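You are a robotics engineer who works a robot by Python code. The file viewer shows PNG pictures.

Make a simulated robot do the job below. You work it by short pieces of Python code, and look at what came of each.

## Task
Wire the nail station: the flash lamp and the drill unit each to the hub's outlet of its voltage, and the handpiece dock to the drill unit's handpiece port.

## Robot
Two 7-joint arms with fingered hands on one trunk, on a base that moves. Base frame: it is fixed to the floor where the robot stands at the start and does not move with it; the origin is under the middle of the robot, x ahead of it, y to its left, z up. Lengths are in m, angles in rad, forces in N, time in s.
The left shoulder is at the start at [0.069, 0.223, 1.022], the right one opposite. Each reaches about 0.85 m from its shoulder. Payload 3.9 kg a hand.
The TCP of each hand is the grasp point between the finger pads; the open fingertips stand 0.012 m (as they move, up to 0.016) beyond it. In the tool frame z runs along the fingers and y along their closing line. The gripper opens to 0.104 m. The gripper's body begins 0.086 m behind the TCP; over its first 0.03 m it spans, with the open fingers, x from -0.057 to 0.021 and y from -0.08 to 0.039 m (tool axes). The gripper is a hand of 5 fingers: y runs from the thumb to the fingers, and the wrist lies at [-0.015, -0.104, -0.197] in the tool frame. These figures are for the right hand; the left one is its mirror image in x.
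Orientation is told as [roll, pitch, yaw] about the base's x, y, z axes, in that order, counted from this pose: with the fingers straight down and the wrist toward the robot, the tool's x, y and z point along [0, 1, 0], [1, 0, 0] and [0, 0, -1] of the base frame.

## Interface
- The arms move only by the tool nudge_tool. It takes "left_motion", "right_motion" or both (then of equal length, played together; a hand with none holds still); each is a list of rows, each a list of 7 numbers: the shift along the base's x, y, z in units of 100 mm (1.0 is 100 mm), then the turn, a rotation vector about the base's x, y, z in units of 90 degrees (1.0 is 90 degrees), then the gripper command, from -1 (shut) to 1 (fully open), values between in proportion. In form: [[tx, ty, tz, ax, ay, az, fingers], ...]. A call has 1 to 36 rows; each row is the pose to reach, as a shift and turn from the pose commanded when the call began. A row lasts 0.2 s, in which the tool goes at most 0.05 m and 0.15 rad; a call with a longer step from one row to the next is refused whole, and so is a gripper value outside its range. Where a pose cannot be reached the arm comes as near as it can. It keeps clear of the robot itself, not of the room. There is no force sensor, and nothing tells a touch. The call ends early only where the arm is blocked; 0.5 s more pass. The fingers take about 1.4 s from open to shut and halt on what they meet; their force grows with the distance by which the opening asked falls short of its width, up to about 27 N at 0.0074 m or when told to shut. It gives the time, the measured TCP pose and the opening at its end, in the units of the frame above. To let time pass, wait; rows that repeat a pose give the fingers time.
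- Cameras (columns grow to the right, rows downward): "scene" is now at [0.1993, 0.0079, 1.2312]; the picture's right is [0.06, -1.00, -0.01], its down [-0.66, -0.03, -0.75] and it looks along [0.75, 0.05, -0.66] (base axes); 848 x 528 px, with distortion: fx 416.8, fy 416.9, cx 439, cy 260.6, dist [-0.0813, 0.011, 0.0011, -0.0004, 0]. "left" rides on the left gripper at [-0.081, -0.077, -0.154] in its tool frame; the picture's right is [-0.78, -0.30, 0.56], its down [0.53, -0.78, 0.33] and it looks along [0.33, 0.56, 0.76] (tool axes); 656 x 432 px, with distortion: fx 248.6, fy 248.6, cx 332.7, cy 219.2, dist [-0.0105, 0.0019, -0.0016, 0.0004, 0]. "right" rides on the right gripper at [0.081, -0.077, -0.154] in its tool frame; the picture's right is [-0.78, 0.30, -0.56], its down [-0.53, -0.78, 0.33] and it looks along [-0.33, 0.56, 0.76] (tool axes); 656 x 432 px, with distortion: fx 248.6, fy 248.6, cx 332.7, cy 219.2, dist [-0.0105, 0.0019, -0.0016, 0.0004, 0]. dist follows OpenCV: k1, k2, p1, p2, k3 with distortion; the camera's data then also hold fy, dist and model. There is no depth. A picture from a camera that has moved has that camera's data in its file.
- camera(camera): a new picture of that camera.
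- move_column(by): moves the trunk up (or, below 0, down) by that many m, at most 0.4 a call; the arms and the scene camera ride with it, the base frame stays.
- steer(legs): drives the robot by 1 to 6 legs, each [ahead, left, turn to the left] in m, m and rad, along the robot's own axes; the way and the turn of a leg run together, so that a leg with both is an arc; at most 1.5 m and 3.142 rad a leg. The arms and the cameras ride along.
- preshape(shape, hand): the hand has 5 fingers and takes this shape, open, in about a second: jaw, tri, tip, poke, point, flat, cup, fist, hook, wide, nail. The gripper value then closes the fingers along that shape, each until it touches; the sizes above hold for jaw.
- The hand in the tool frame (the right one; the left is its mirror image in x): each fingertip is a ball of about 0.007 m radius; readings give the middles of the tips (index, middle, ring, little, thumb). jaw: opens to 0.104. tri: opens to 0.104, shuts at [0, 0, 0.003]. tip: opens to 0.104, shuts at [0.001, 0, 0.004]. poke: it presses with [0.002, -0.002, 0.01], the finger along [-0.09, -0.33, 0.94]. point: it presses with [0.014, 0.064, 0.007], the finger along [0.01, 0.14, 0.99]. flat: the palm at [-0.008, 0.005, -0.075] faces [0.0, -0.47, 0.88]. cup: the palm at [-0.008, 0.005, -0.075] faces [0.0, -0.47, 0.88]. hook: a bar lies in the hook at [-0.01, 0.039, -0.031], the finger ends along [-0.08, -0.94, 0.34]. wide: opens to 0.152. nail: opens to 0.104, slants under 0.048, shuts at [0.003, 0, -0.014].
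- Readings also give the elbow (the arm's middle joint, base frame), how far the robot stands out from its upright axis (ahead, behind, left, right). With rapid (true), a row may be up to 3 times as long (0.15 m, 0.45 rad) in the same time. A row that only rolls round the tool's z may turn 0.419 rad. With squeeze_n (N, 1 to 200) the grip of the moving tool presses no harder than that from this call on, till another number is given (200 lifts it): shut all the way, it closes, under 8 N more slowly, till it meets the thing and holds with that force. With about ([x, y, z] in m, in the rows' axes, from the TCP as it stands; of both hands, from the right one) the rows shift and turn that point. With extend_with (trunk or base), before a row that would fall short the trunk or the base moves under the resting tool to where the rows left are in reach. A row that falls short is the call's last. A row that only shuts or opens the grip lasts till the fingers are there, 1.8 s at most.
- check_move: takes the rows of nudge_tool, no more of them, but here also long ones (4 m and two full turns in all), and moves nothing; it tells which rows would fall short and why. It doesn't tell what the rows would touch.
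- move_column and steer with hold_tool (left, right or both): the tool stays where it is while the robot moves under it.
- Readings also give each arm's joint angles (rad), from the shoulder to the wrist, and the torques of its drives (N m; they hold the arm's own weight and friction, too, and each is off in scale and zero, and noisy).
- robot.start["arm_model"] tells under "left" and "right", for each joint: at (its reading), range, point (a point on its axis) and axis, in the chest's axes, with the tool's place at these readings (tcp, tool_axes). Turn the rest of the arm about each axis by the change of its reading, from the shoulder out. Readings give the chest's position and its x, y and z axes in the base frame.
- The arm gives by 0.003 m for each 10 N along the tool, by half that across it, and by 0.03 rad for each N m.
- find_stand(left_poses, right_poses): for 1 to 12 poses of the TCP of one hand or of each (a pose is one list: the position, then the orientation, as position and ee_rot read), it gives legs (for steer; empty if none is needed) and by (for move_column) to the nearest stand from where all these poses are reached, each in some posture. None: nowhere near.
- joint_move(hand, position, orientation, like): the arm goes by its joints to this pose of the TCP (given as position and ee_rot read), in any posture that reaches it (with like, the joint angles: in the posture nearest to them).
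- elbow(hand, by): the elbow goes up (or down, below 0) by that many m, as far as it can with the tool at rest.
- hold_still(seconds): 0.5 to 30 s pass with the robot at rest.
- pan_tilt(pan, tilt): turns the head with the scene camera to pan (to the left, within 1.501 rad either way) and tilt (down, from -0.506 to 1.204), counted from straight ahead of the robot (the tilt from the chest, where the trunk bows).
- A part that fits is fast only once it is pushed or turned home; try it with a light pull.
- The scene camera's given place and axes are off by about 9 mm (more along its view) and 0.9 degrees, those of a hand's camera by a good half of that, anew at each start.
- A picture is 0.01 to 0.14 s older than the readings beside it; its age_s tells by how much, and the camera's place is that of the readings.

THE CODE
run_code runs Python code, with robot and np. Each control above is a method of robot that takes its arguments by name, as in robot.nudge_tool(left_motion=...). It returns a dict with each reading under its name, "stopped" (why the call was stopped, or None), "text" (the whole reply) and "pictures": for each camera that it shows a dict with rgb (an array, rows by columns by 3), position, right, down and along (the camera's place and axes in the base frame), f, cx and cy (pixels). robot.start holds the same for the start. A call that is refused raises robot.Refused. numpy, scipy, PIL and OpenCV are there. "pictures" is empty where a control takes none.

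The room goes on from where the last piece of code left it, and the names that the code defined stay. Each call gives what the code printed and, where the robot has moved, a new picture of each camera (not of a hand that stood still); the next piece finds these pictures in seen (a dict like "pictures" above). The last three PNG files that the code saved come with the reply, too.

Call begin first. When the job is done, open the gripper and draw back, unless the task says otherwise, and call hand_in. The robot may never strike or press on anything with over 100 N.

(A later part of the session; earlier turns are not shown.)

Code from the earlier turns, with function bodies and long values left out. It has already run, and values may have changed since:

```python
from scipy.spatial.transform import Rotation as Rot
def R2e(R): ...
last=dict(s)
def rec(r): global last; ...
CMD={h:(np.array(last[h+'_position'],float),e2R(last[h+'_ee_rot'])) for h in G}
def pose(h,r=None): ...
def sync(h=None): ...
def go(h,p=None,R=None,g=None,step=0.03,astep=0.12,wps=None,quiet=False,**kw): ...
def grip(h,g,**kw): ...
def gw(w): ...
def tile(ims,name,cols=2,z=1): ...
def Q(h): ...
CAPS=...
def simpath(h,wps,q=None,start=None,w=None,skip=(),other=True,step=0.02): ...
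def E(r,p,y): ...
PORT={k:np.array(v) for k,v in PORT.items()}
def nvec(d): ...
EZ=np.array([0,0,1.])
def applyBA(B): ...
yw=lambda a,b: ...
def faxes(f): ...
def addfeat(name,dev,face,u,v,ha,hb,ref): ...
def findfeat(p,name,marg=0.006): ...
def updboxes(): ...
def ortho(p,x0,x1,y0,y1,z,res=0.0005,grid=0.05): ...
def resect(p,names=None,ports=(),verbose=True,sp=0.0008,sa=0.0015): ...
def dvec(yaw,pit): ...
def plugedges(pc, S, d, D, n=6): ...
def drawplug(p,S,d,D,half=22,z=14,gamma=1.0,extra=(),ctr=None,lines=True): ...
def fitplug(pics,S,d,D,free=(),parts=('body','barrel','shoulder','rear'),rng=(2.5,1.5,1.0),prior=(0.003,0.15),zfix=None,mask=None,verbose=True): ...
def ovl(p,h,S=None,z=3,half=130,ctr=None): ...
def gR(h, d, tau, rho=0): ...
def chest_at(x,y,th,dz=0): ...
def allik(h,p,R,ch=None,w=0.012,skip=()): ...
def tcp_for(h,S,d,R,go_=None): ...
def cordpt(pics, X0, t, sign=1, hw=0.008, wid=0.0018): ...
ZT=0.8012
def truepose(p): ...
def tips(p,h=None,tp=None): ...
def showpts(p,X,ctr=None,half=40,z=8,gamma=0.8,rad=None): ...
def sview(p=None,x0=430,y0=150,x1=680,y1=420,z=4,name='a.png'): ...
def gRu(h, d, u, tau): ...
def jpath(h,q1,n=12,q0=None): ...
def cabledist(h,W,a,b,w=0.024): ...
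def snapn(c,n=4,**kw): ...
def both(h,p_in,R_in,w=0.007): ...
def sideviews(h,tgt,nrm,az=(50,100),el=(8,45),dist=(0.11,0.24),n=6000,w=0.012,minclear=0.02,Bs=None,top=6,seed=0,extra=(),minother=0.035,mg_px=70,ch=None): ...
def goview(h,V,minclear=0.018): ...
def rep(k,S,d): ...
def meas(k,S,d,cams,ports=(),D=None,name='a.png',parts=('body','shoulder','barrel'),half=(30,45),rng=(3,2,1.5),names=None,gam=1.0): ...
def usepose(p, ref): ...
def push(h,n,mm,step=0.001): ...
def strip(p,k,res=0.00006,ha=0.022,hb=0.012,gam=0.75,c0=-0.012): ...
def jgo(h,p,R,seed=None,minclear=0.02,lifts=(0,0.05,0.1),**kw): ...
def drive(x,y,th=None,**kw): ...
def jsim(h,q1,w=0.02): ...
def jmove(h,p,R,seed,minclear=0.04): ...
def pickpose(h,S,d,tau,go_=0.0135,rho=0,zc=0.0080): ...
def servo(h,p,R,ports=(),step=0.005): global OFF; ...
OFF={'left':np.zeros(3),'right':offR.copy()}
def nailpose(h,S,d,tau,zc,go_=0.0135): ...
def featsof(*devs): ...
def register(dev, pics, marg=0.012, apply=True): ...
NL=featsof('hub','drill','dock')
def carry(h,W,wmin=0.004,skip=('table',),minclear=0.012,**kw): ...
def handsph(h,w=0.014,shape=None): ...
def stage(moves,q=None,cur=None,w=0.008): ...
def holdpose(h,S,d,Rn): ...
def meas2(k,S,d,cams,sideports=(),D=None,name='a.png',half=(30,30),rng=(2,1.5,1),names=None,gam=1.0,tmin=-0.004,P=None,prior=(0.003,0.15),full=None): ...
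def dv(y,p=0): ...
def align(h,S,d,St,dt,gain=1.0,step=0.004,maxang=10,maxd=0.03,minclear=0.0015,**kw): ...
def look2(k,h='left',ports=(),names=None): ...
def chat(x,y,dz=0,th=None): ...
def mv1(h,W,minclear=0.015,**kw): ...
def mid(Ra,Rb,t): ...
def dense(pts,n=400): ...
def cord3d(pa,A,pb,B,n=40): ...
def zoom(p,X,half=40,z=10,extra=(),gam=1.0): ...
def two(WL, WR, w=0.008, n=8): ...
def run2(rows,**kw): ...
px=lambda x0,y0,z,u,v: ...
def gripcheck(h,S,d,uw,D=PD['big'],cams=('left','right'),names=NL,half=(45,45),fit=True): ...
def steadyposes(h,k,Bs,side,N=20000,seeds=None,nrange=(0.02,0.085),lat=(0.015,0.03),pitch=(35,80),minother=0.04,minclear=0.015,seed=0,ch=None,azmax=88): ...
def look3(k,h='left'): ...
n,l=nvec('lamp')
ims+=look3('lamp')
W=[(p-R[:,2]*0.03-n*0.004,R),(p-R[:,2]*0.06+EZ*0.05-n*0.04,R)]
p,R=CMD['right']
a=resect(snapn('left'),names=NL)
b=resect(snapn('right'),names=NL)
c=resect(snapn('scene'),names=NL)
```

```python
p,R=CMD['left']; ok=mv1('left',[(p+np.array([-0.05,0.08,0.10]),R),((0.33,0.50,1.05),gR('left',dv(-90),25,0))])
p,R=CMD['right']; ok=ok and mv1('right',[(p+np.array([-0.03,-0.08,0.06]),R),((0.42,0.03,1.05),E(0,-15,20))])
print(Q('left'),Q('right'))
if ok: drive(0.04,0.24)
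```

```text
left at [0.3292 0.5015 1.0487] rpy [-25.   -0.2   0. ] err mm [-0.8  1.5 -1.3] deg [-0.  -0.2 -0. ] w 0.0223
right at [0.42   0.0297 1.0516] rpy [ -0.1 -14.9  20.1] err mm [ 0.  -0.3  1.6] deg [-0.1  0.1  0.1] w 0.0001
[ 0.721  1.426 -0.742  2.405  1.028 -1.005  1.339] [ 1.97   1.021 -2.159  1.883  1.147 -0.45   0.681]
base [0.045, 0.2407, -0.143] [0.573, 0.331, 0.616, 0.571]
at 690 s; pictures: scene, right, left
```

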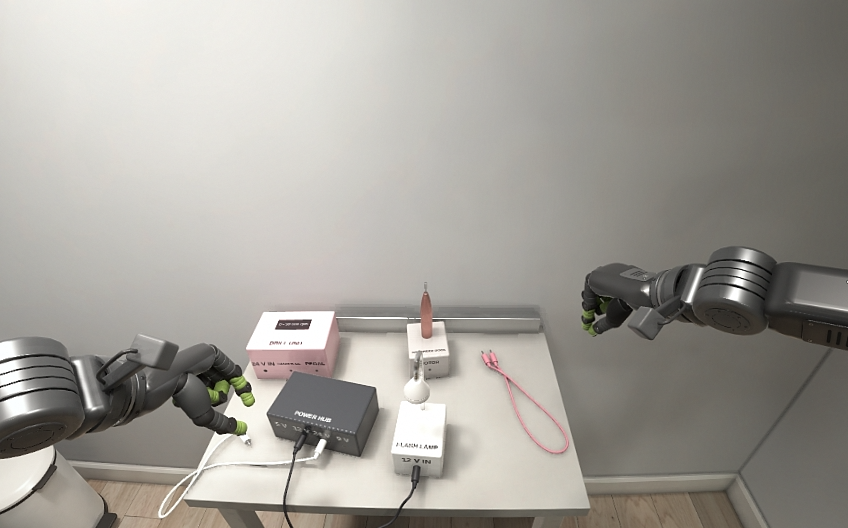

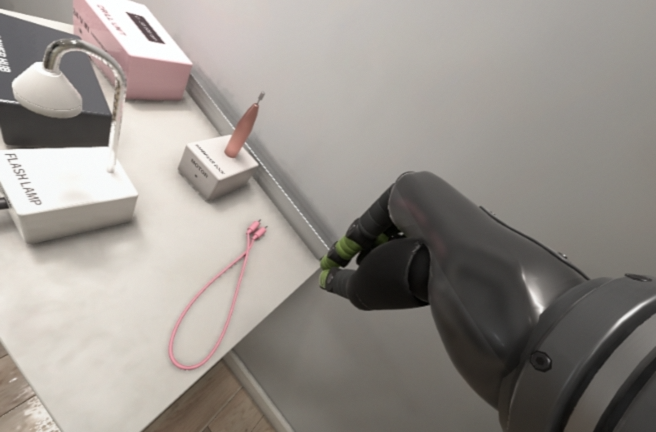

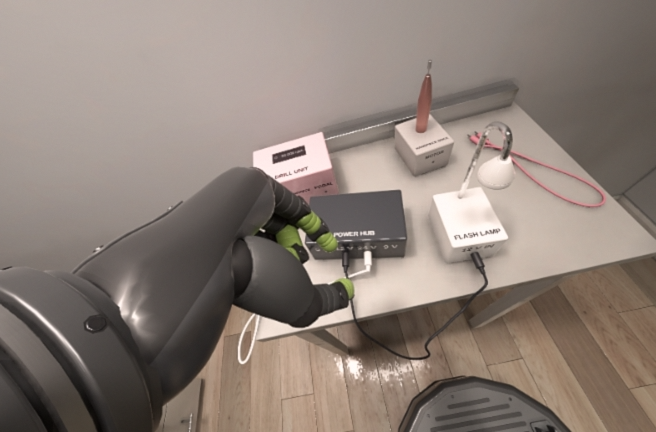

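```python
b=resect(snapn('right')); c=resect(snapn('scene'))
tile([ortho(b,0.45,0.80,-0.12,0.16,ZT+0.004,0.0004),ortho(c,0.45,0.80,-0.12,0.16,ZT+0.004,0.0004)],'a.png',2)
for yaw in (0,20):
    R=gR('right',dv(yaw),10,0); p=np.array([0.70,0.04,0.80])
    for o in allik('right',p,R)[:4]: print(yaw,o)
    print(simpath('right',[(np.array([0.64,0.0,0.98]),mid(CMD['right'][1],R,0.6)),(p+EZ*0.08,R)]))
```

```text
resect 247 right 10 max px 0.39 Tdhp [ 0.8 -0.1 -0.2] [-0.09  0.02 -0.03]
resect 248 scene 18 max px 0.21 Th24 [-0.7  1.4  0.2] [0.05 0.05 0.04]
{'q': array([ 1.2946, -0.3123, -1.4193,  0.0349,  0.617 , -1.3498,  2.0126]), 'err': np.float64(0.0293), 'clear': (0.0307, 'arc', 32, 16), 'other': 0.233}
{'q': array([ 1.2686, -0.1255, -1.4519,  0.3708,  0.6258, -1.2646,  1.8333]), 'err': np.float64(0.0), 'clear': (0.0403, 'handpiece', 23, 14), 'other': 0.262}
at 693 s; pictures: a.png
```

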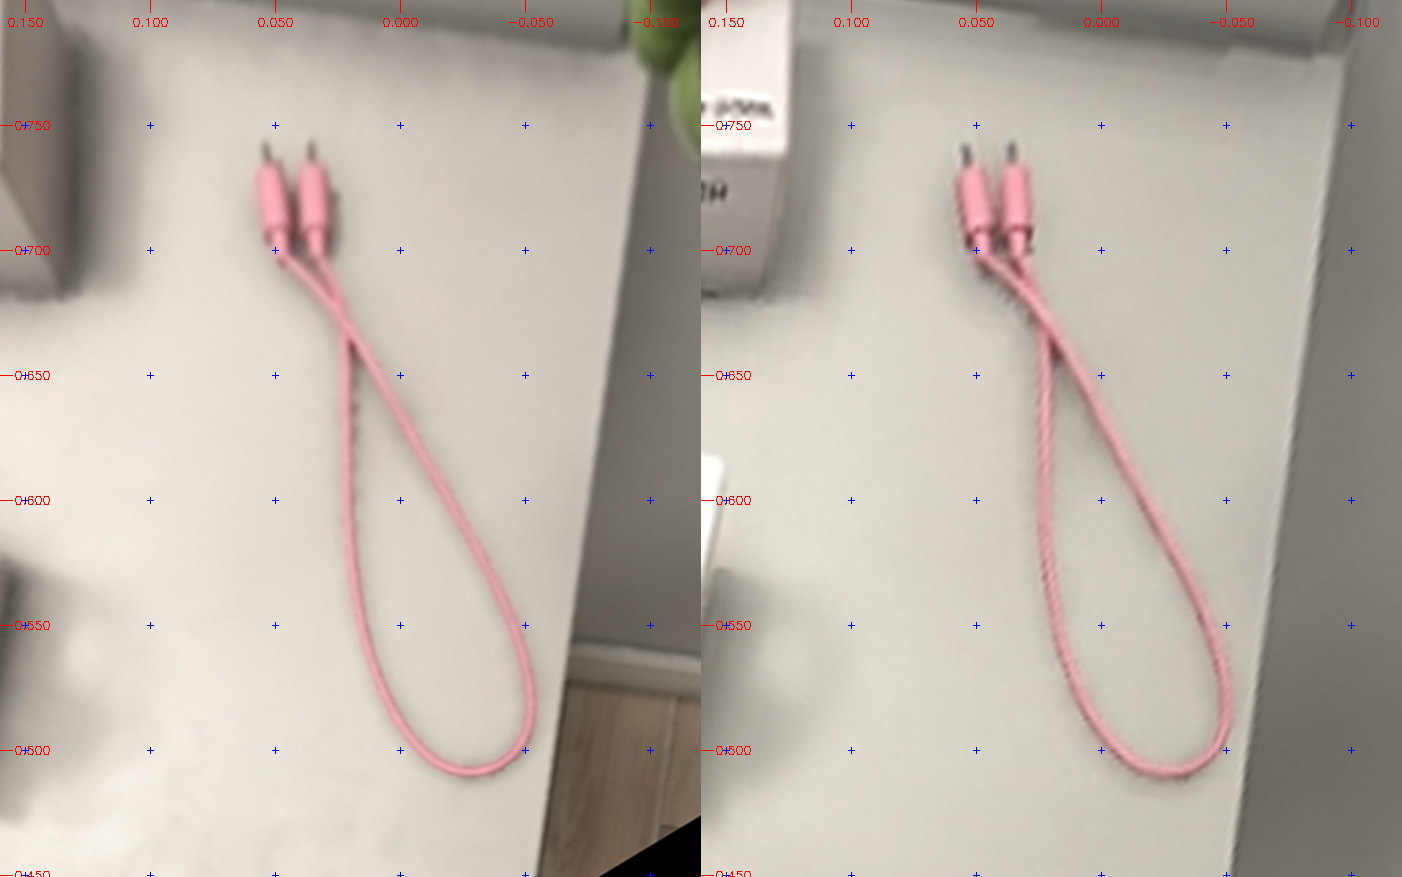

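```python
grip('right',gw(0.03))
Rc=gRu('right',dv(192),-EZ,0); print(np.degrees(R2e(Rc)))
Pc=np.array([0.578,-0.031,ZT+0.0018])
W=[((0.53,-0.03,0.98),mid(CMD['right'][1],Rc,0.6)),(Pc+EZ*0.04,Rc)]
print(simpath('right',[(np.array(p),R) for p,R in W]+[(Pc+EZ*0.01+np.array([0,-0.07,0]),Rc)]))
ok=mv1('right',W); print(Q('right'))
b=resect(snapn('right')); c=resect(snapn('scene')); print(tips(b))
tile([ortho(b,0.47,0.70,-0.13,0.05,ZT+0.0018,0.0003,0.02),ortho(c,0.47,0.70,-0.13,0.05,ZT+0.0018,0.0003,0.02)],'a.png',2)
```

```text
right at [ 0.5436 -0.0518  1.0511] rpy [ -0.1 -15.   20.1] err mm [ 0.4  0.3 -0.8] deg [ 0.  -0.1  0. ] w 0.0288
[  0.   0. 102.]
{'q': array([ 1.1642,  0.3595, -1.2382,  0.3552,  1.8597, -1.5257, -2.0483]), 'err': np.float64(0.0387), 'clear': (0.0003, 'table', 15, 19), 'other': 0.306}
NOT MOVED {'q': array([ 1.2097,  0.2619, -1.2832,  0.3552,  1.89  , -1.506 , -1.9444]), 'err': np.float64(0.0119), 'clear': (0.0303, 'table', 15, 15), 'other': 0.306} right hand would fall short: row 5 (row 5: the arm is stretched; short by 0.008 m and 0.035 rad; the last pose is in reach with the trunk moved by -0.15 m; with extend_with the robot looks for a place from which the rows are in reach)
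right fingertips at the last pose, as now bent (base frame): [[0.
[ 1.969  1.025 -2.159  1.881  1.148 -0.447  0.677]
resect 249 right 9 max px 0.27 TdrD [-0.4  0.1  0.1] [-0.13 -0.12  0.04]
resect 250 scene 18 max px 0.19 TlC [-0.6  1.3  0.3] [0.05 0.05 0.04]
[[ 0.5624 -0.0441  1.053 ]
 [ 0.5219 -0.0586  1.0421]]
at 697 s; pictures: scene, right, a.png
```

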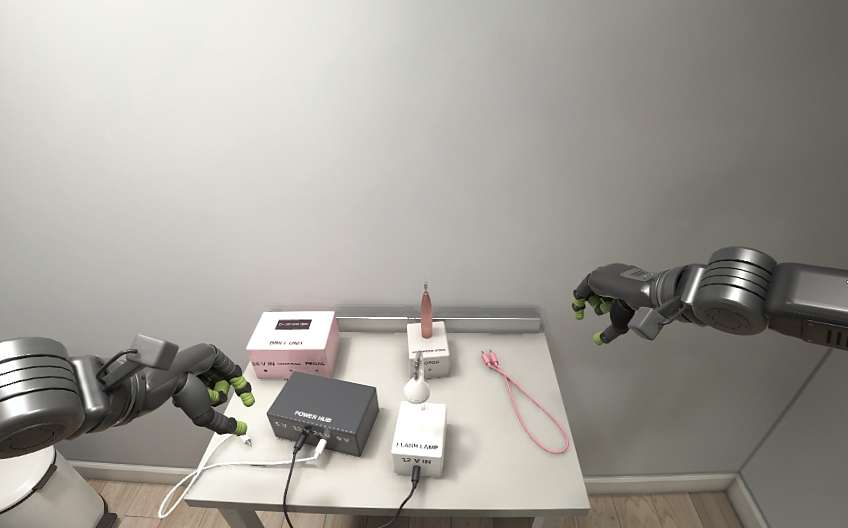

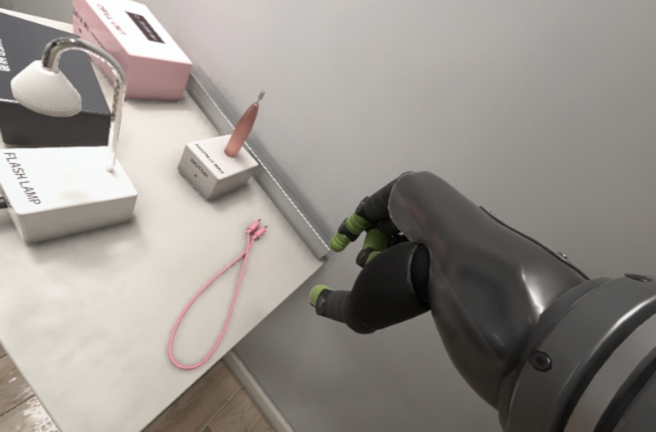

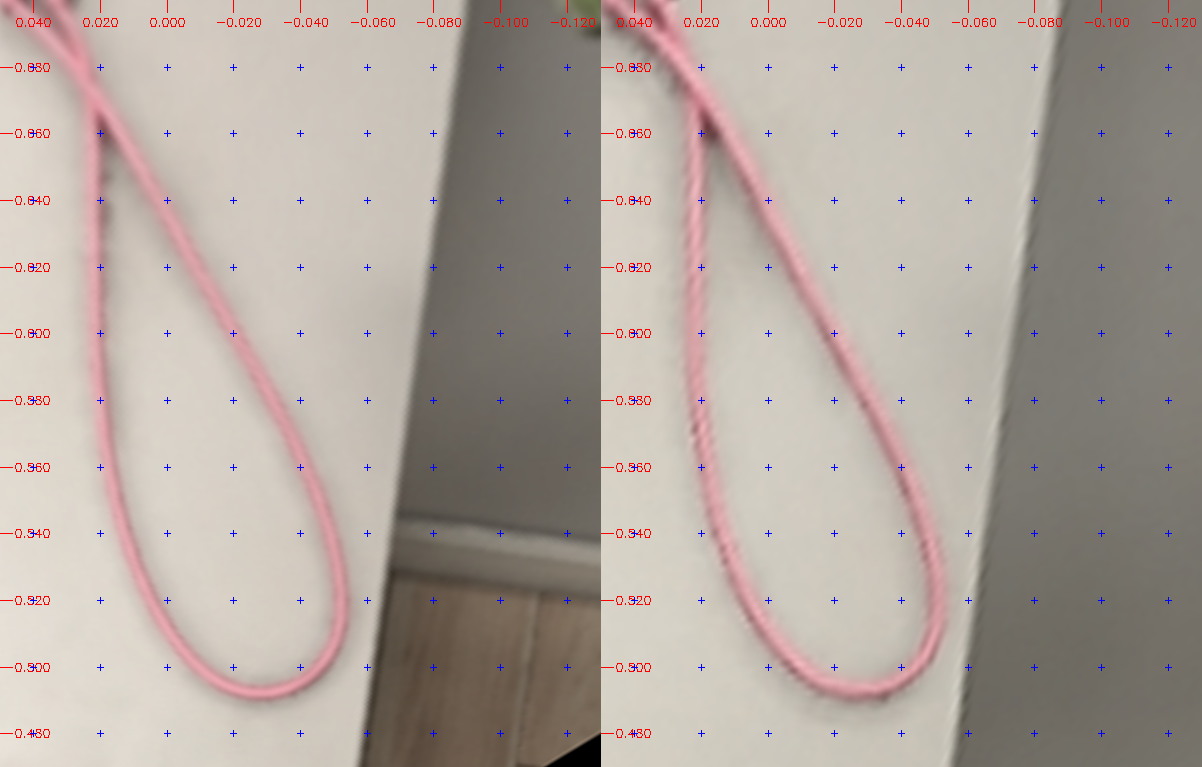

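```python
p,R=CMD['left']; ok=mv1('left',[(p+np.array([-0.03,0.05,0.12]),R)])
p,R=CMD['right']; ok=ok and mv1('right',[(p+np.array([-0.02,0.03,0.06]),R)])
if ok:
    rec(robot.move_column(by=-0.10)); sync(); drive(0.06,0.18)
    W=[((0.55,-0.05,0.97),mid(CMD['right'][1],Rc,0.6)),(Pc+EZ*0.04,Rc)]
    print(simpath('right',[(np.array(p),R) for p,R in W]+[(Pc+EZ*0.01+np.array([0,-0.07,0]),Rc)]))
    ok=mv1('right',W); print(Q('right'),last['right_elbow'])
```

```text
left at [0.4238 0.4668 1.1708] rpy [-25.   -0.2   0. ] err mm [ 2.4 -1.7  1.8] deg [-0.  -0.  -0.1] w 0.0223
right at [ 0.5231 -0.0252  1.1089] rpy [ -0.1 -15.   20.1] err mm [-0.1 -3.1 -3. ] deg [ 0.  -0.1  0. ] w 0.0288
base [0.0601, 0.181, -0.146] [0.55, 0.392, 0.616, 0.578]
{'q': array([ 1.2731,  0.4985, -1.1914,  0.8329,  1.8476, -1.5531, -1.6652]), 'err': np.float64(0.0), 'clear': (0.0003, 'table', 15, 18), 'other': 0.306}
right at [ 0.5776 -0.0307  0.8443] rpy [ -0.1  -0.3 101.9] err mm [-0.4  0.3  1.3] deg [ 0.3  0.  -0.1] w 0.0288
[ 1.335  0.485 -1.279  1.025  1.915 -1.463 -1.461] [0.3244, -0.2229, 1.0579]
at 708 s; pictures: scene, right, left
```

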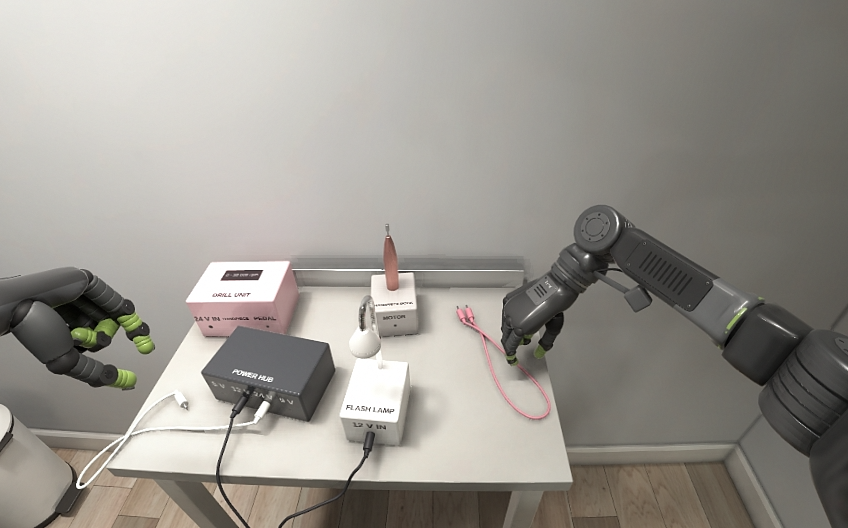

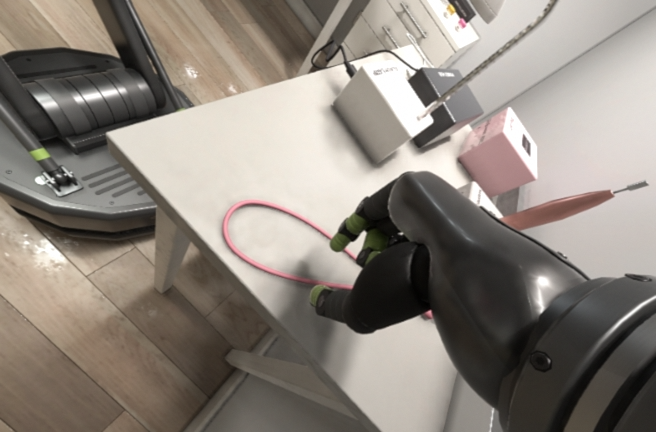

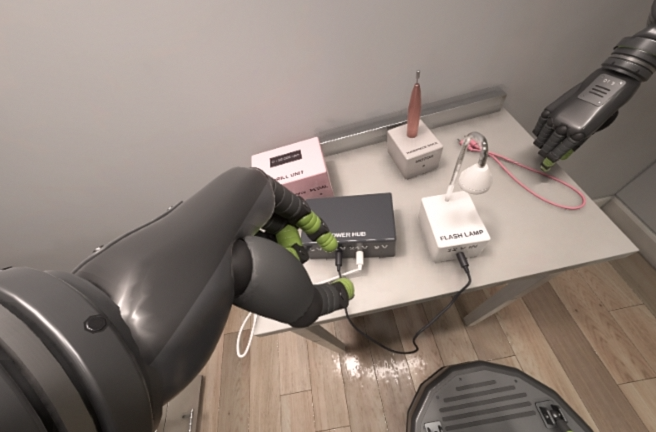

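```python
Pc=np.array([0.572,-0.033,ZT])
go('right',np.r_[Pc[:2],0.8185],step=0.006)
b=resect(snapn('right')); print(tips(b)-[0,0,ZT])
for i in range(6):
    push('right',-EZ,1.3)
    if pose('right')[0][2]-CMD['right'][0][2]>0.0022: break
b=resect(snapn('right')); print(tips(b)-[0,0,ZT])
```

```text
right at [ 0.5717 -0.0334  0.8187] rpy [ -0.1  -0.3 101.9] err mm [-0.3 -0.4  0.2] deg [ 0.3  0.  -0.1] w 0.0288
resect 251 right 3 max px 0.1 TkB [ 0.7 -0.2  1.2] [ 0.02 -0.01  0.05]
[[ 0.5677 -0.0104  0.0136]
 [ 0.5766 -0.0539  0.0138]]
right at [ 0.5715 -0.0328  0.8171] rpy [ -0.1  -0.3 101.9] err mm [-0.5  0.2 -0.1] deg [ 0.3  0.  -0.1] w 0.0288
dtau [ 0.15  0.18 -0.16 -0.2   0.02  0.   -0.02] F~ [ 0.2 -0.4 -0. ] [[-0.0003, 0.022, 0.0038], [0.0, -0.0224, 0.0034]]
right at [ 0.573  -0.0324  0.8163] rpy [ -0.1  -0.3 101.9] err mm [1.  0.6 0.4] deg [ 0.3  0.  -0.1] w 0.0288
dtau [-0.09 -0.85 -0.06 -0.23 -0.01 -0.03 -0.04] F~ [ 0.9  1.1 -0.9] [[-0.0003, 0.022, 0.0038], [0.0, -0.0224, 0.0034]]
right at [ 0.5732 -0.0318  0.8154] rpy [ -0.1  -0.3 101.9] err mm [1.2 1.2 0.8] deg [ 0.3  0.  -0.1] w 0.0288
dtau [-0.3   0.64 -0.06  0.37  0.    0.05  0.08] F~ [-1.1 -0.7  0.3] [[-0.0003, 0.022, 0.0038], [0.0, -0.0224, 0.0034]]
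right at [ 0.5723 -0.0345  0.8123] rpy [ -0.1  -0.3 101.9] err mm [ 0.3 -1.5 -1. ] deg [ 0.3  0.  -0.1] w 0.0288
dtau [ 0.46 -0.55  0.12 -0.16  0.04 -0.15 -0.07] F~ [0.5 0.5 0.4] [[-0.0003, 0.022, 0.0038], [0.0, -0.0224, 0.0034]]
right at [ 0.5705 -0.0337  0.8123] rpy [ -0.1  -0.3 101.9] err mm [-1.5 -0.7  0.3] deg [ 0.3  0.  -0.1] w 0.0287
dtau [-0.63  0.73 -0.31  0.18 -0.09  0.03  0.07] F~ [-1.  -0.8 -0.4] [[-0.0003, 0.022, 0.0038], [0.0, -0.0224, 0.0034]]
right at [ 0.572  -0.0326  0.8112] rpy [ -0.1  -0.3 101.9] err mm [0.  0.4 0.5] deg [ 0.3  0.  -0.1] w 0.0318
dtau [-0.11 -0.98  0.01 -0.54 -0.06  0.12 -0.1 ] F~ [ 2.   1.2 -1.6] [[-0.0003, 0.022, 0.0038], [0.0007, -0.0231, 0.0016]]
resect 252 right 2 max px 0.06 TkB [ 0.2 -0.3 -0.1] [ 0.01  0.01 -0.01]
[[ 0.5672 -0.0097  0.0071]
 [ 0.5756 -0.054   0.0091]]
at 713 s; pictures: scene, right
```

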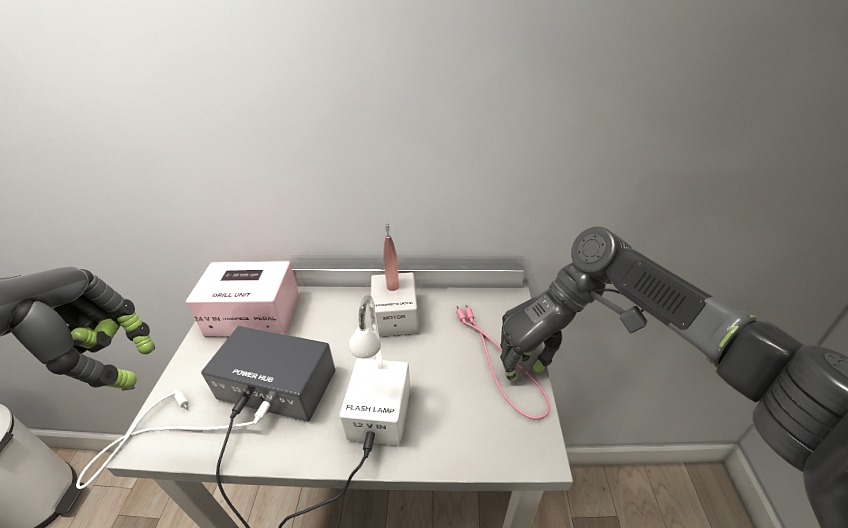

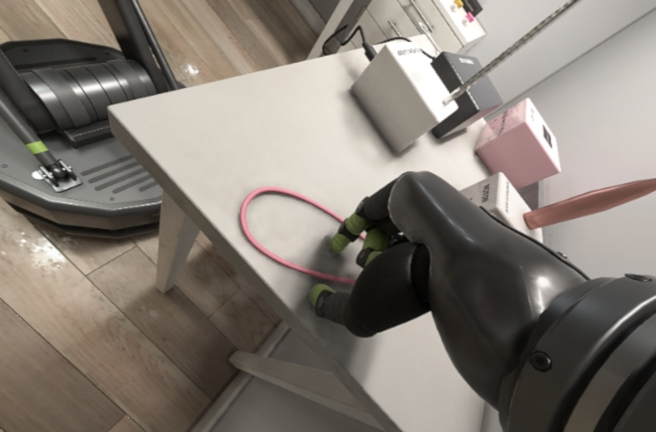

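```python
p,R=CMD['right']; it=p+R@np.array([0,0.022,0.004])
Rt_=Rot.from_rotvec(R[:,0]*np.radians(5)).as_matrix()
if (Rt_@R@np.array([0,-0.044,0]))[2]<0: Rt_=Rt_.T
Rc2=Rt_@R; p2=it-Rc2@np.array([0,0.022,0.004]); go('right',p2,Rc2,step=0.002,astep=0.04)
sw=np.array([0.14,-0.99,0])
go('right',p2+sw*0.04,step=0.004); print(last['right_fingertips'][0],last['right_fingertips'][4])
b=resect(snapn('right')); print(tips(b)-[0,0,ZT])
```

```text
right at [ 0.5722 -0.0317  0.8144] rpy [ -0.1   5.  101.9] err mm [0.3 0.9 1.8] deg [ 0.  -0.1 -0.1] w 0.032
right at [ 0.577  -0.0706  0.8145] rpy [  0.    4.7 101.9] err mm [-0.5  1.6  1.9] deg [ 0.3  0.1 -0.1] w 0.0273
[-0.0003, 0.022, 0.0038] [-0.0001, -0.0231, 0.0026]
resect 253 right 2 max px 0.04 TkB [ 0.  -0.1  0. ] [0. 0. 0.]
[[ 0.572  -0.0487  0.0073]
 [ 0.581  -0.0926  0.0122]]
at 717 s; pictures: scene, right
```

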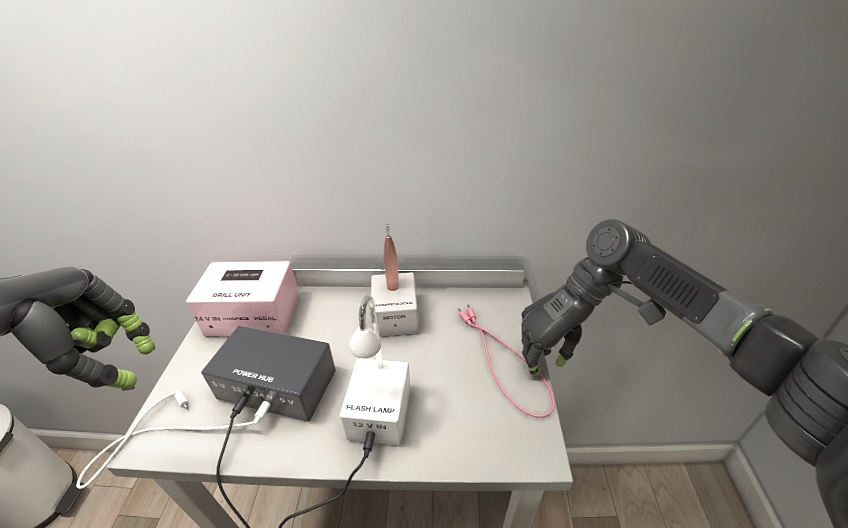

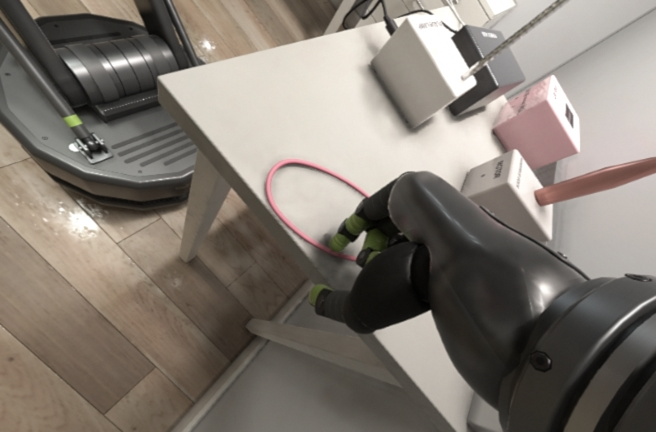

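```python
go('right',p2+sw*0.058,step=0.004)
go('right',p2+sw*0.071-EZ*0.001,step=0.003); print(last['right_fingertips'][0],last['right_fingertips'][4])
b=resect(snapn('right')); c=resect(snapn('scene')); tp=tips(b); print(tp-[0,0,ZT])
tile([zoom(b,tp.mean(0),65,6,list(tp)),zoom(c,tp.mean(0),39,10,list(tp))],'a.png',2)
```

```text
right at [ 0.5818 -0.0884  0.8142] rpy [  0.1   4.8 101.9] err mm [1.8 1.6 1.6] deg [ 0.2  0.2 -0.1] w 0.0297
right at [ 0.5796 -0.1026  0.8122] rpy [  0.2   5.  101.8] err mm [-2.3  0.3  0.6] deg [-0.   0.2 -0.2] w 0.0286
[-0.0003, 0.022, 0.0038] [-0.0001, -0.0231, 0.0026]
resect 254 right 2 max px 0.1 TkA [-0.1  0.4  0.3] [-0.04 -0.03  0.02]
resect 255 scene 19 max px 0.29 Tdhp [-0.8  0.8 -0.5] [0.04 0.04 0.03]
[[ 0.5755 -0.0826  0.006 ]
 [ 0.5847 -0.1265  0.0111]]
at 720 s; pictures: scene, right, a.png
```

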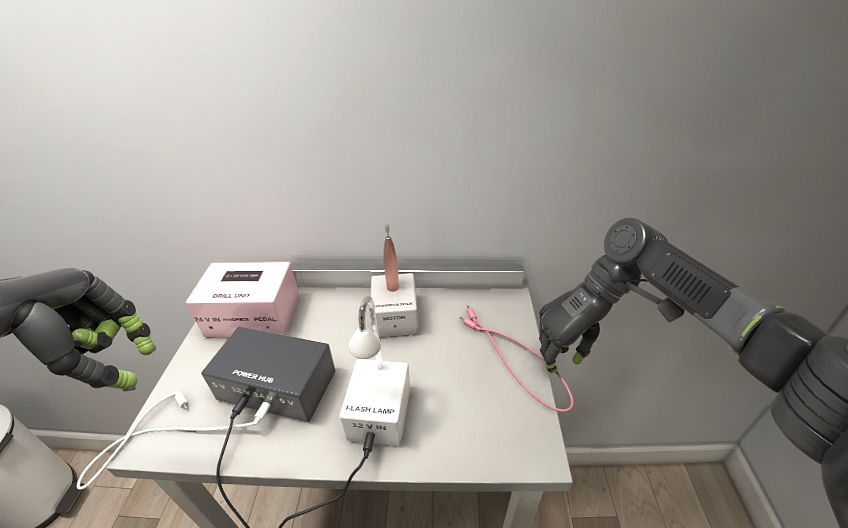

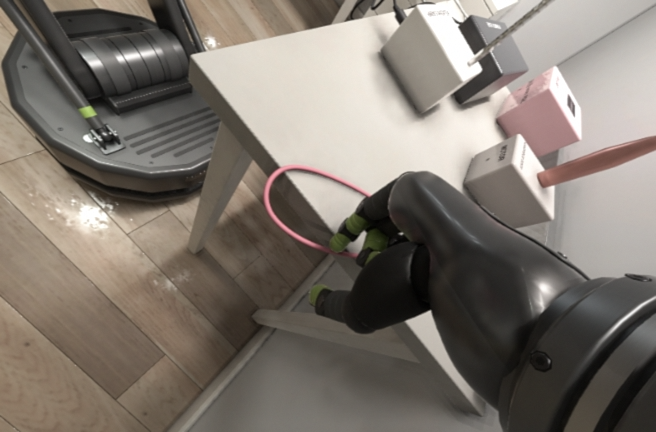

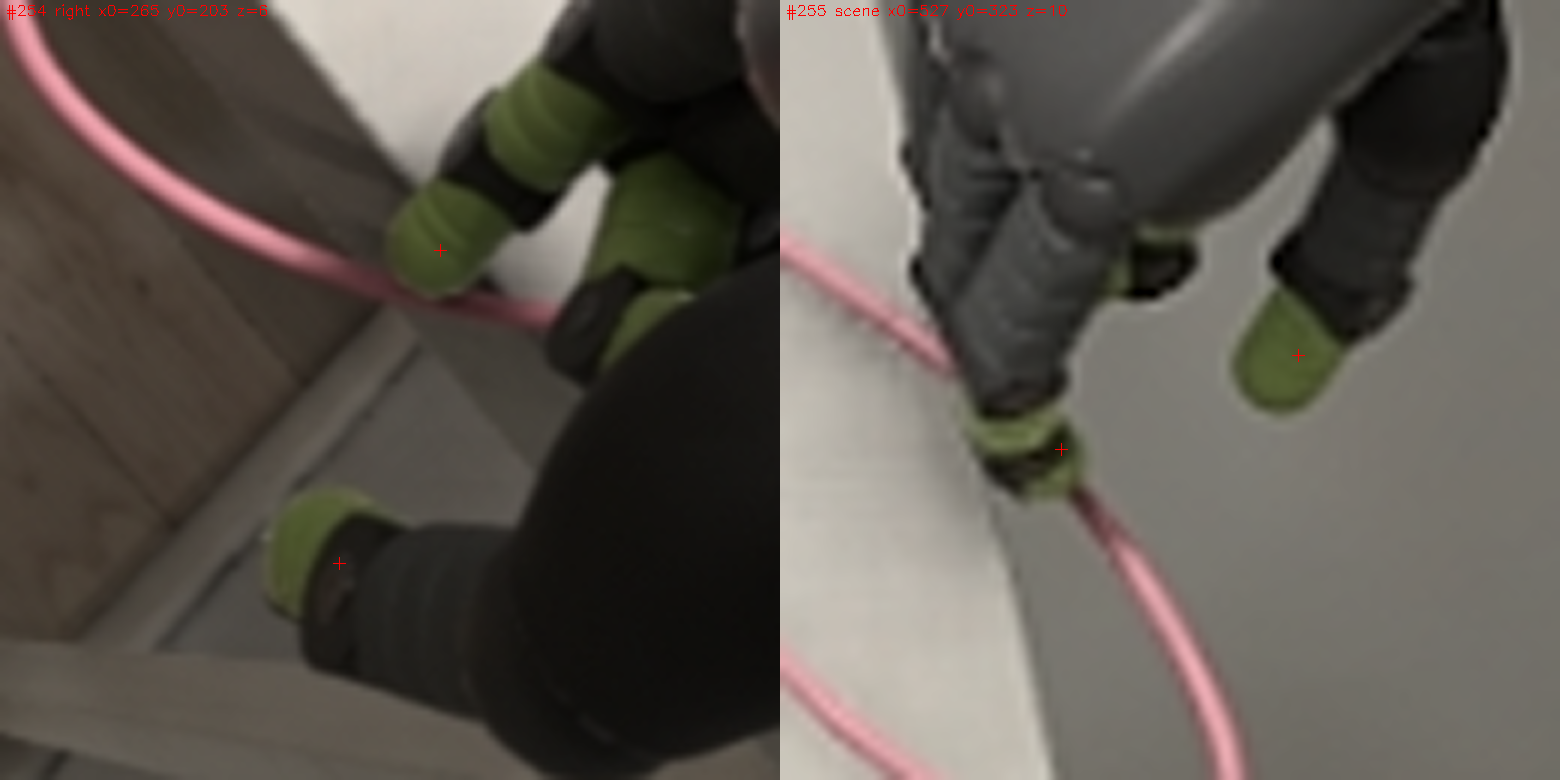

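```python
A=[px(265,203,6,u_,v_) for u_,v_ in [(20,20),(60,100),(150,180),(250,236),(330,270),(400,291),(480,305),(545,316)]]
B=[px(527,325,10,u_-780,v_) for u_,v_ in [(1228,770),(1200,680),(1160,605),(1120,548),(1085,497),(1020,425),(950,368),(870,305),(785,250)]]
C=cord3d(b,A,c,B,n=16); print((C-[0,0,ZT]).round(4))
```

```text
[[ 0.5249 -0.0954 -0.0133]
 [ 0.5305 -0.0961 -0.0133]
 [ 0.5361 -0.0962 -0.0129]
 [ 0.5418 -0.0958 -0.0121]
 [ 0.5474 -0.0949 -0.0114]
 [ 0.5531 -0.0937 -0.0108]
 [ 0.5588 -0.0921 -0.0103]
 [ 0.5645 -0.0903 -0.0095]
 [ 0.5701 -0.0885 -0.0082]
 [ 0.5757 -0.0862 -0.007 ]
 [ 0.5812 -0.0834 -0.0058]
 [ 0.5867 -0.0801 -0.0049]
 [ 0.5927 -0.0762 -0.0045]
 [ 0.599  -0.0722 -0.0044]]
at 720 s; pictures: none, as the robot has not moved
```

```python
OFF['right']=CMD['right'][0]-truepose(b)[0]
edge=lambda x:-0.044-0.1378*(x-0.395)
Rt_=Rot.from_rotvec(Rc[:,0]*np.radians(12)).as_matrix()
if (Rt_@Rc@np.array([0,-0.044,0]))[2]>0: Rt_=Rt_.T
Rc3=Rt_@Rc; IT=np.array([0,0.022,0.004])
def idx(x,off,z,R=Rc3): return (np.array([x,edge(x)-off,ZT+z])-R@IT+OFF['right'],R)
W=[idx(0.570,0.008,0.009,Rc2),idx(0.556,0.011,0.009),idx(0.556,0.013,-0.005)]
print(simpath('right',W),simpath('right',W+[idx(0.612,0.014,-0.005)]))
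go('right',wps=W,step=0.004,astep=0.05)
b=resect(snapn('right')); c=resect(snapn('scene')); tp=tips(b); print(tp-[0,0,ZT])
tile([zoom(b,tp.mean(0),65,6,list(tp)),zoom(c,tp.mean(0),39,10,list(tp))],'a.png',2)
```

```text
{'q': array([ 1.204 ,  0.4869, -1.1375,  0.6862,  1.9954, -1.6174, -1.8234]), 'err': np.float64(0.0), 'clear': (-0.0064, 'table', 15, 4), 'other': 0.306} {'q': array([ 1.301 ,  0.3165, -1.0985,  0.3349,  1.9138, -1.6986, -1.9586]), 'err': np.float64(0.0293), 'clear': (-0.0064, 'table', 15, 4), 'other': 0.306}
right at [ 0.5612 -0.1007  0.7947] rpy [  0.2 -12.3 101.9] err mm [-1.6 -0.6  0.5] deg [ 0.3  0.3 -0. ] w 0.0283
resect 256 right 2 max px 0.13 TkA [-0.5  0.6  0.4] [-0.06 -0.05  0.02]
resect 257 scene 18 max px 0.34 Tdhp [-0.7  0.7 -0.5] [0.03 0.03 0.02]
[[ 0.557  -0.0797 -0.0062]
 [ 0.5658 -0.121  -0.0142]]
at 723 s; pictures: scene, right, a.png
```

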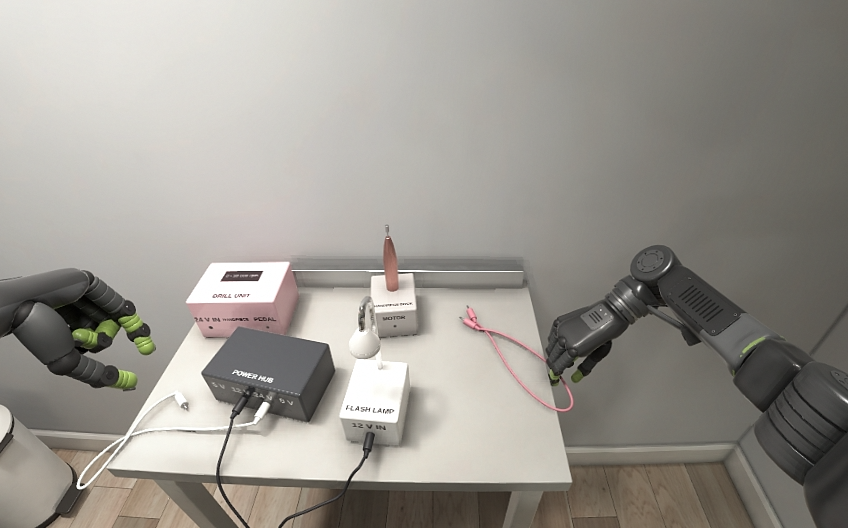

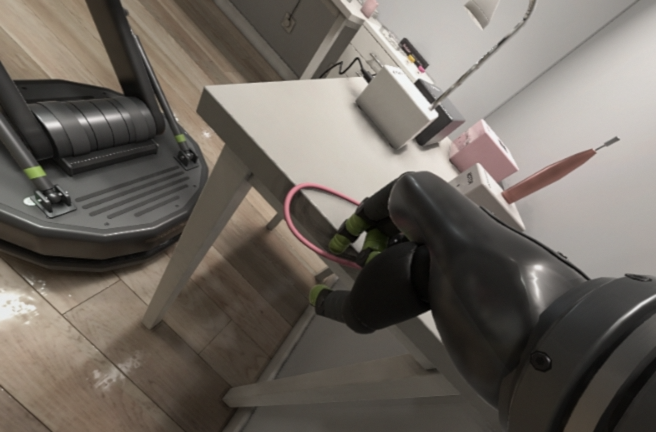

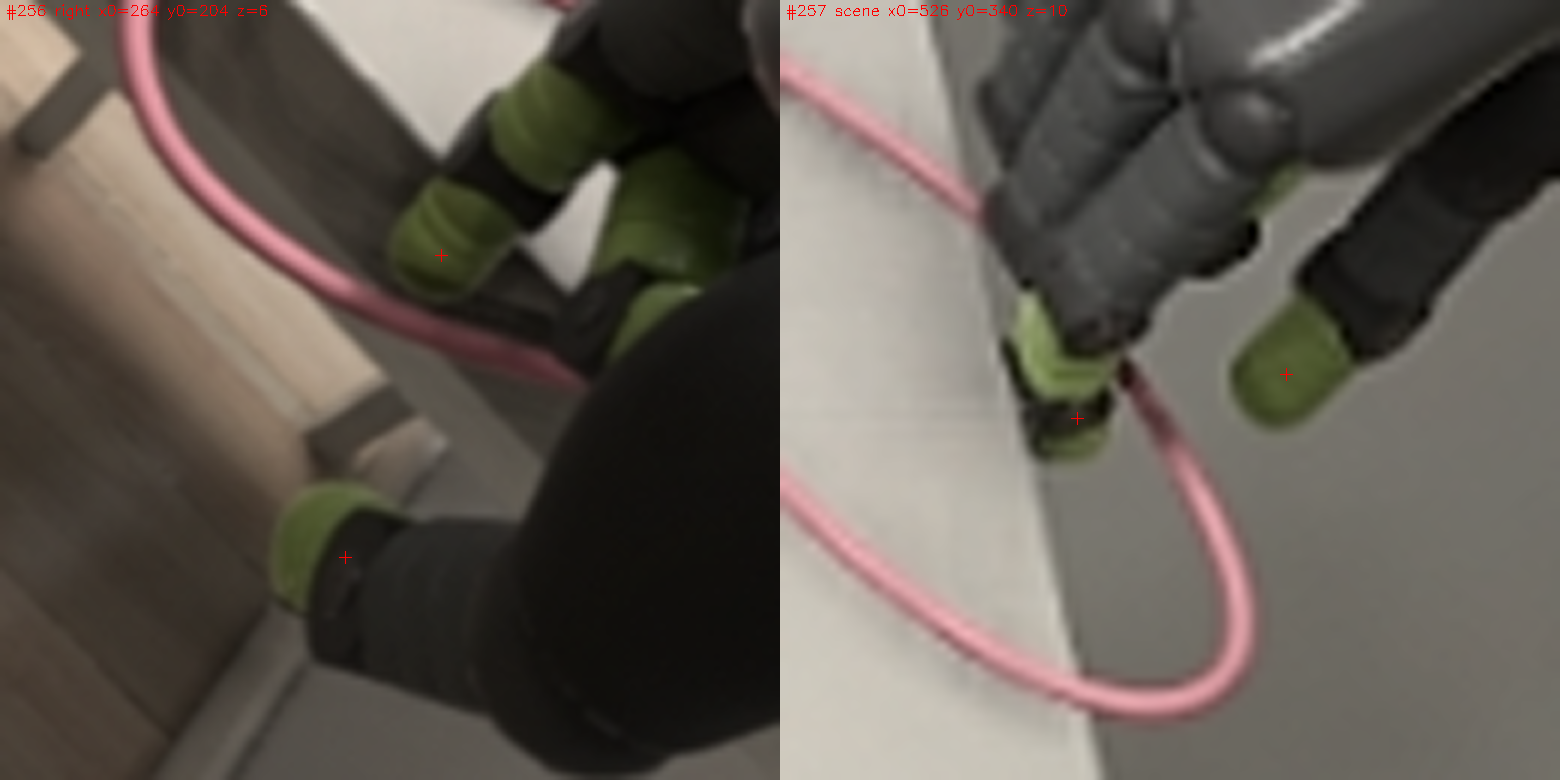

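```python
ax_=np.array([0.137,0.99,0]); Rc4=Rot.from_rotvec(-ax_*np.radians(20)).as_matrix()@Rc3; print(Rc4[:,2])
Rc4=Rot.from_rotvec(EZ*np.radians(6)).as_matrix()@Rc4
W=[idx(0.565,0.014,-0.006,Rc4),idx(0.608,0.014,-0.005,Rc4)]
r=simpath('right',W); print(r)
if r['err']<0.003: go('right',wps=W,step=0.004,astep=0.05)
b=resect(snapn('right')); c=resect(snapn('scene')); tp=tips(b); print(tp-[0,0,ZT])
tile([zoom(b,tp.mean(0),65,6,list(tp)),zoom(c,tp.mean(0),39,10,list(tp))],'a.png',2)
```

```text
[ 0.2922  0.157  -0.9434]
{'q': array([ 1.203 ,  0.4624, -1.0344,  0.6682,  1.8691, -1.4991, -2.1211]), 'err': np.float64(0.0), 'clear': (-0.0062, 'table', 15, 0), 'other': 0.306}
right at [ 0.6166 -0.1096  0.7967] rpy [-18.7  -4.6 111.1] err mm [-0.2 -1.9 -0.2] deg [-0.1  0.1  0.3] w 0.0286
resect 258 nothing
resect 259 scene 18 max px 0.19 Tdhp [-1.2  0.9 -0.8] [0.05 0.08 0.01]
[[ 0.6078 -0.0871 -0.0059]
 [ 0.624  -0.1289 -0.0084]]
at 727 s; pictures: scene, right, a.png
```

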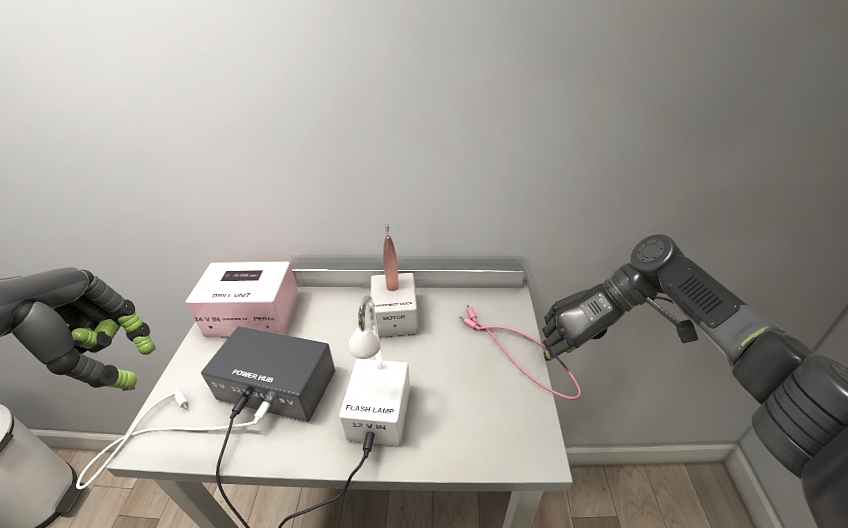

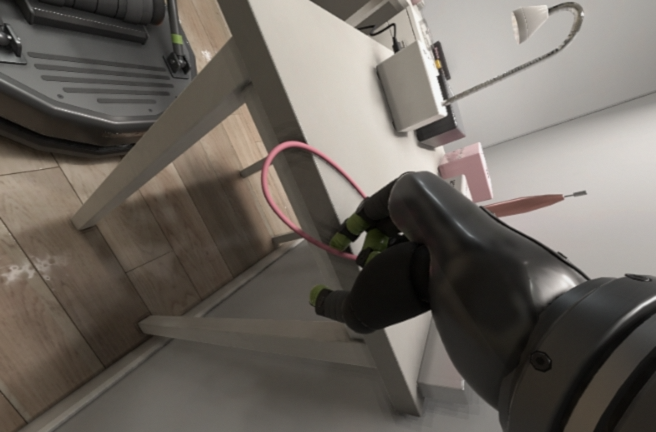

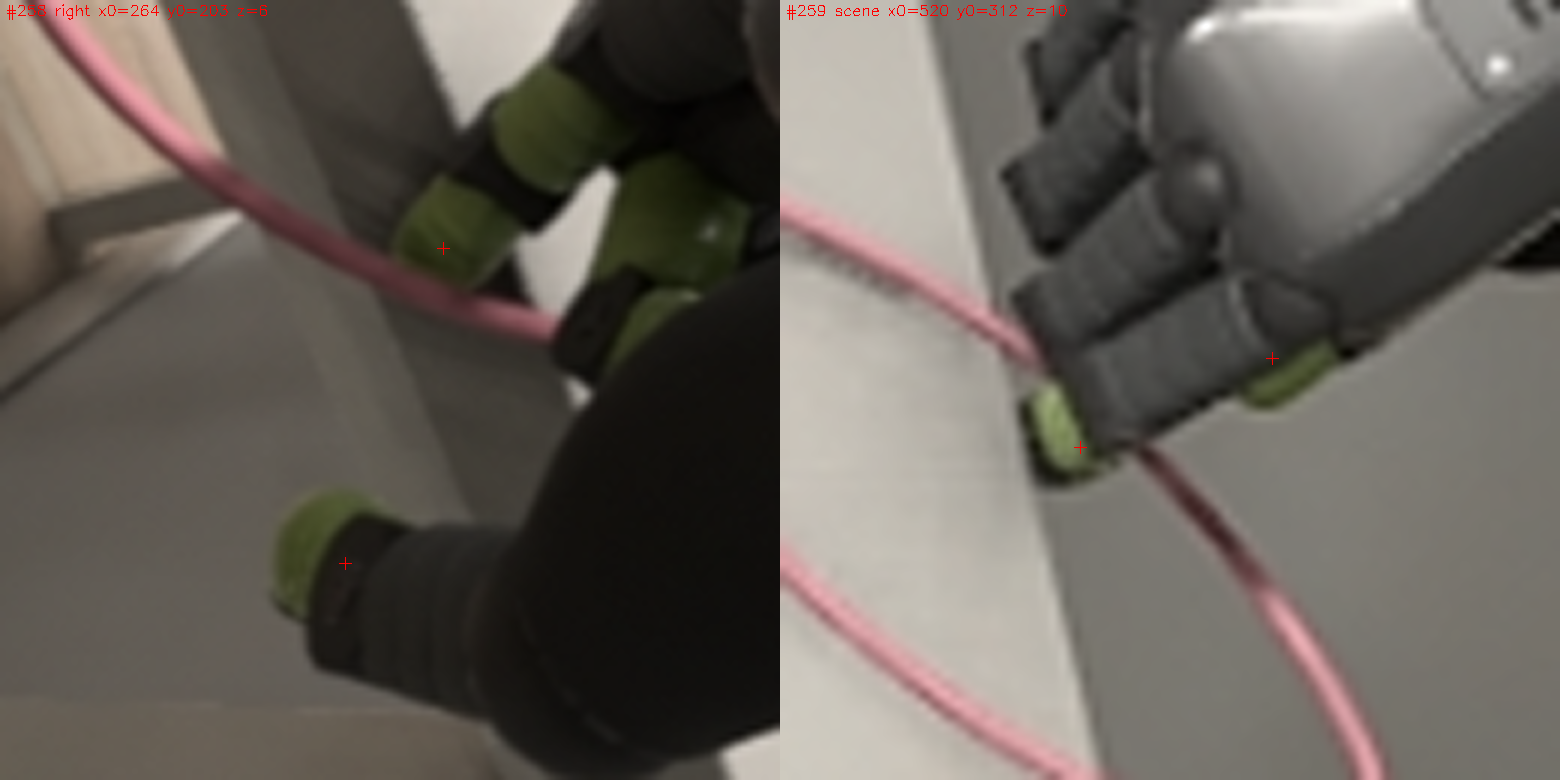

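```python
p,R=CMD['right']
for w_,sh_ in ((0.02,0.003),(0.01,0.007)):
    grip('right',gw(w_),squeeze_n=10); go('right',p+R[:,1]*sh_,step=0.002,quiet=True)
grip('right',-1,squeeze_n=10); print(last['right_fingertips'])
go('right',CMD['right'][0]+EZ*0.03+np.array([0.005,0.005,0]),step=0.005)
b=resect(snapn('right')); c=resect(snapn('scene')); tp=tips(b)
tile([zoom(b,tp.mean(0),39,10,list(tp)),zoom(c,tp.mean(0),39,10,list(tp))],'a.png',2)
```

```text
right at [ 0.6164 -0.1078  0.7977] rpy [-18.7  -4.6 111. ] err mm [-0.4 -0.1  0.8] deg [-0.1  0.   0.2] w 0.0194
right at [ 0.6152 -0.1047  0.7967] rpy [-18.7  -4.6 111. ] err mm [-0.5  0.2 -0.4] deg [-0.1  0.   0.2] w 0.0099
right at [ 0.6155 -0.1012  0.7979] rpy [-18.7  -4.6 111. ] err mm [ 1.2 -0.1  0.4] deg [-0.1  0.   0.2] w 0.0033
[[0.0018, 0.0038, 0.0029], [-0.0074, -0.0027, -0.0558], [-0.026, -0.0057, -0.062], [-0.0361, -0.0063, -0.0682], [0.0001, -0.0079, 0.0021]]
right at [ 0.6191 -0.0957  0.8283] rpy [-18.6  -4.6 111. ] err mm [-0.2  0.4  0.8] deg [-0.2  0.1  0.2] w 0.0015
resect 260 nothing
resect 261 scene 19 max px 0.16 TlD [-1.2  0.8 -0.7] [0.05 0.08 0.02]
at 735 s; pictures: scene, right, a.png
```

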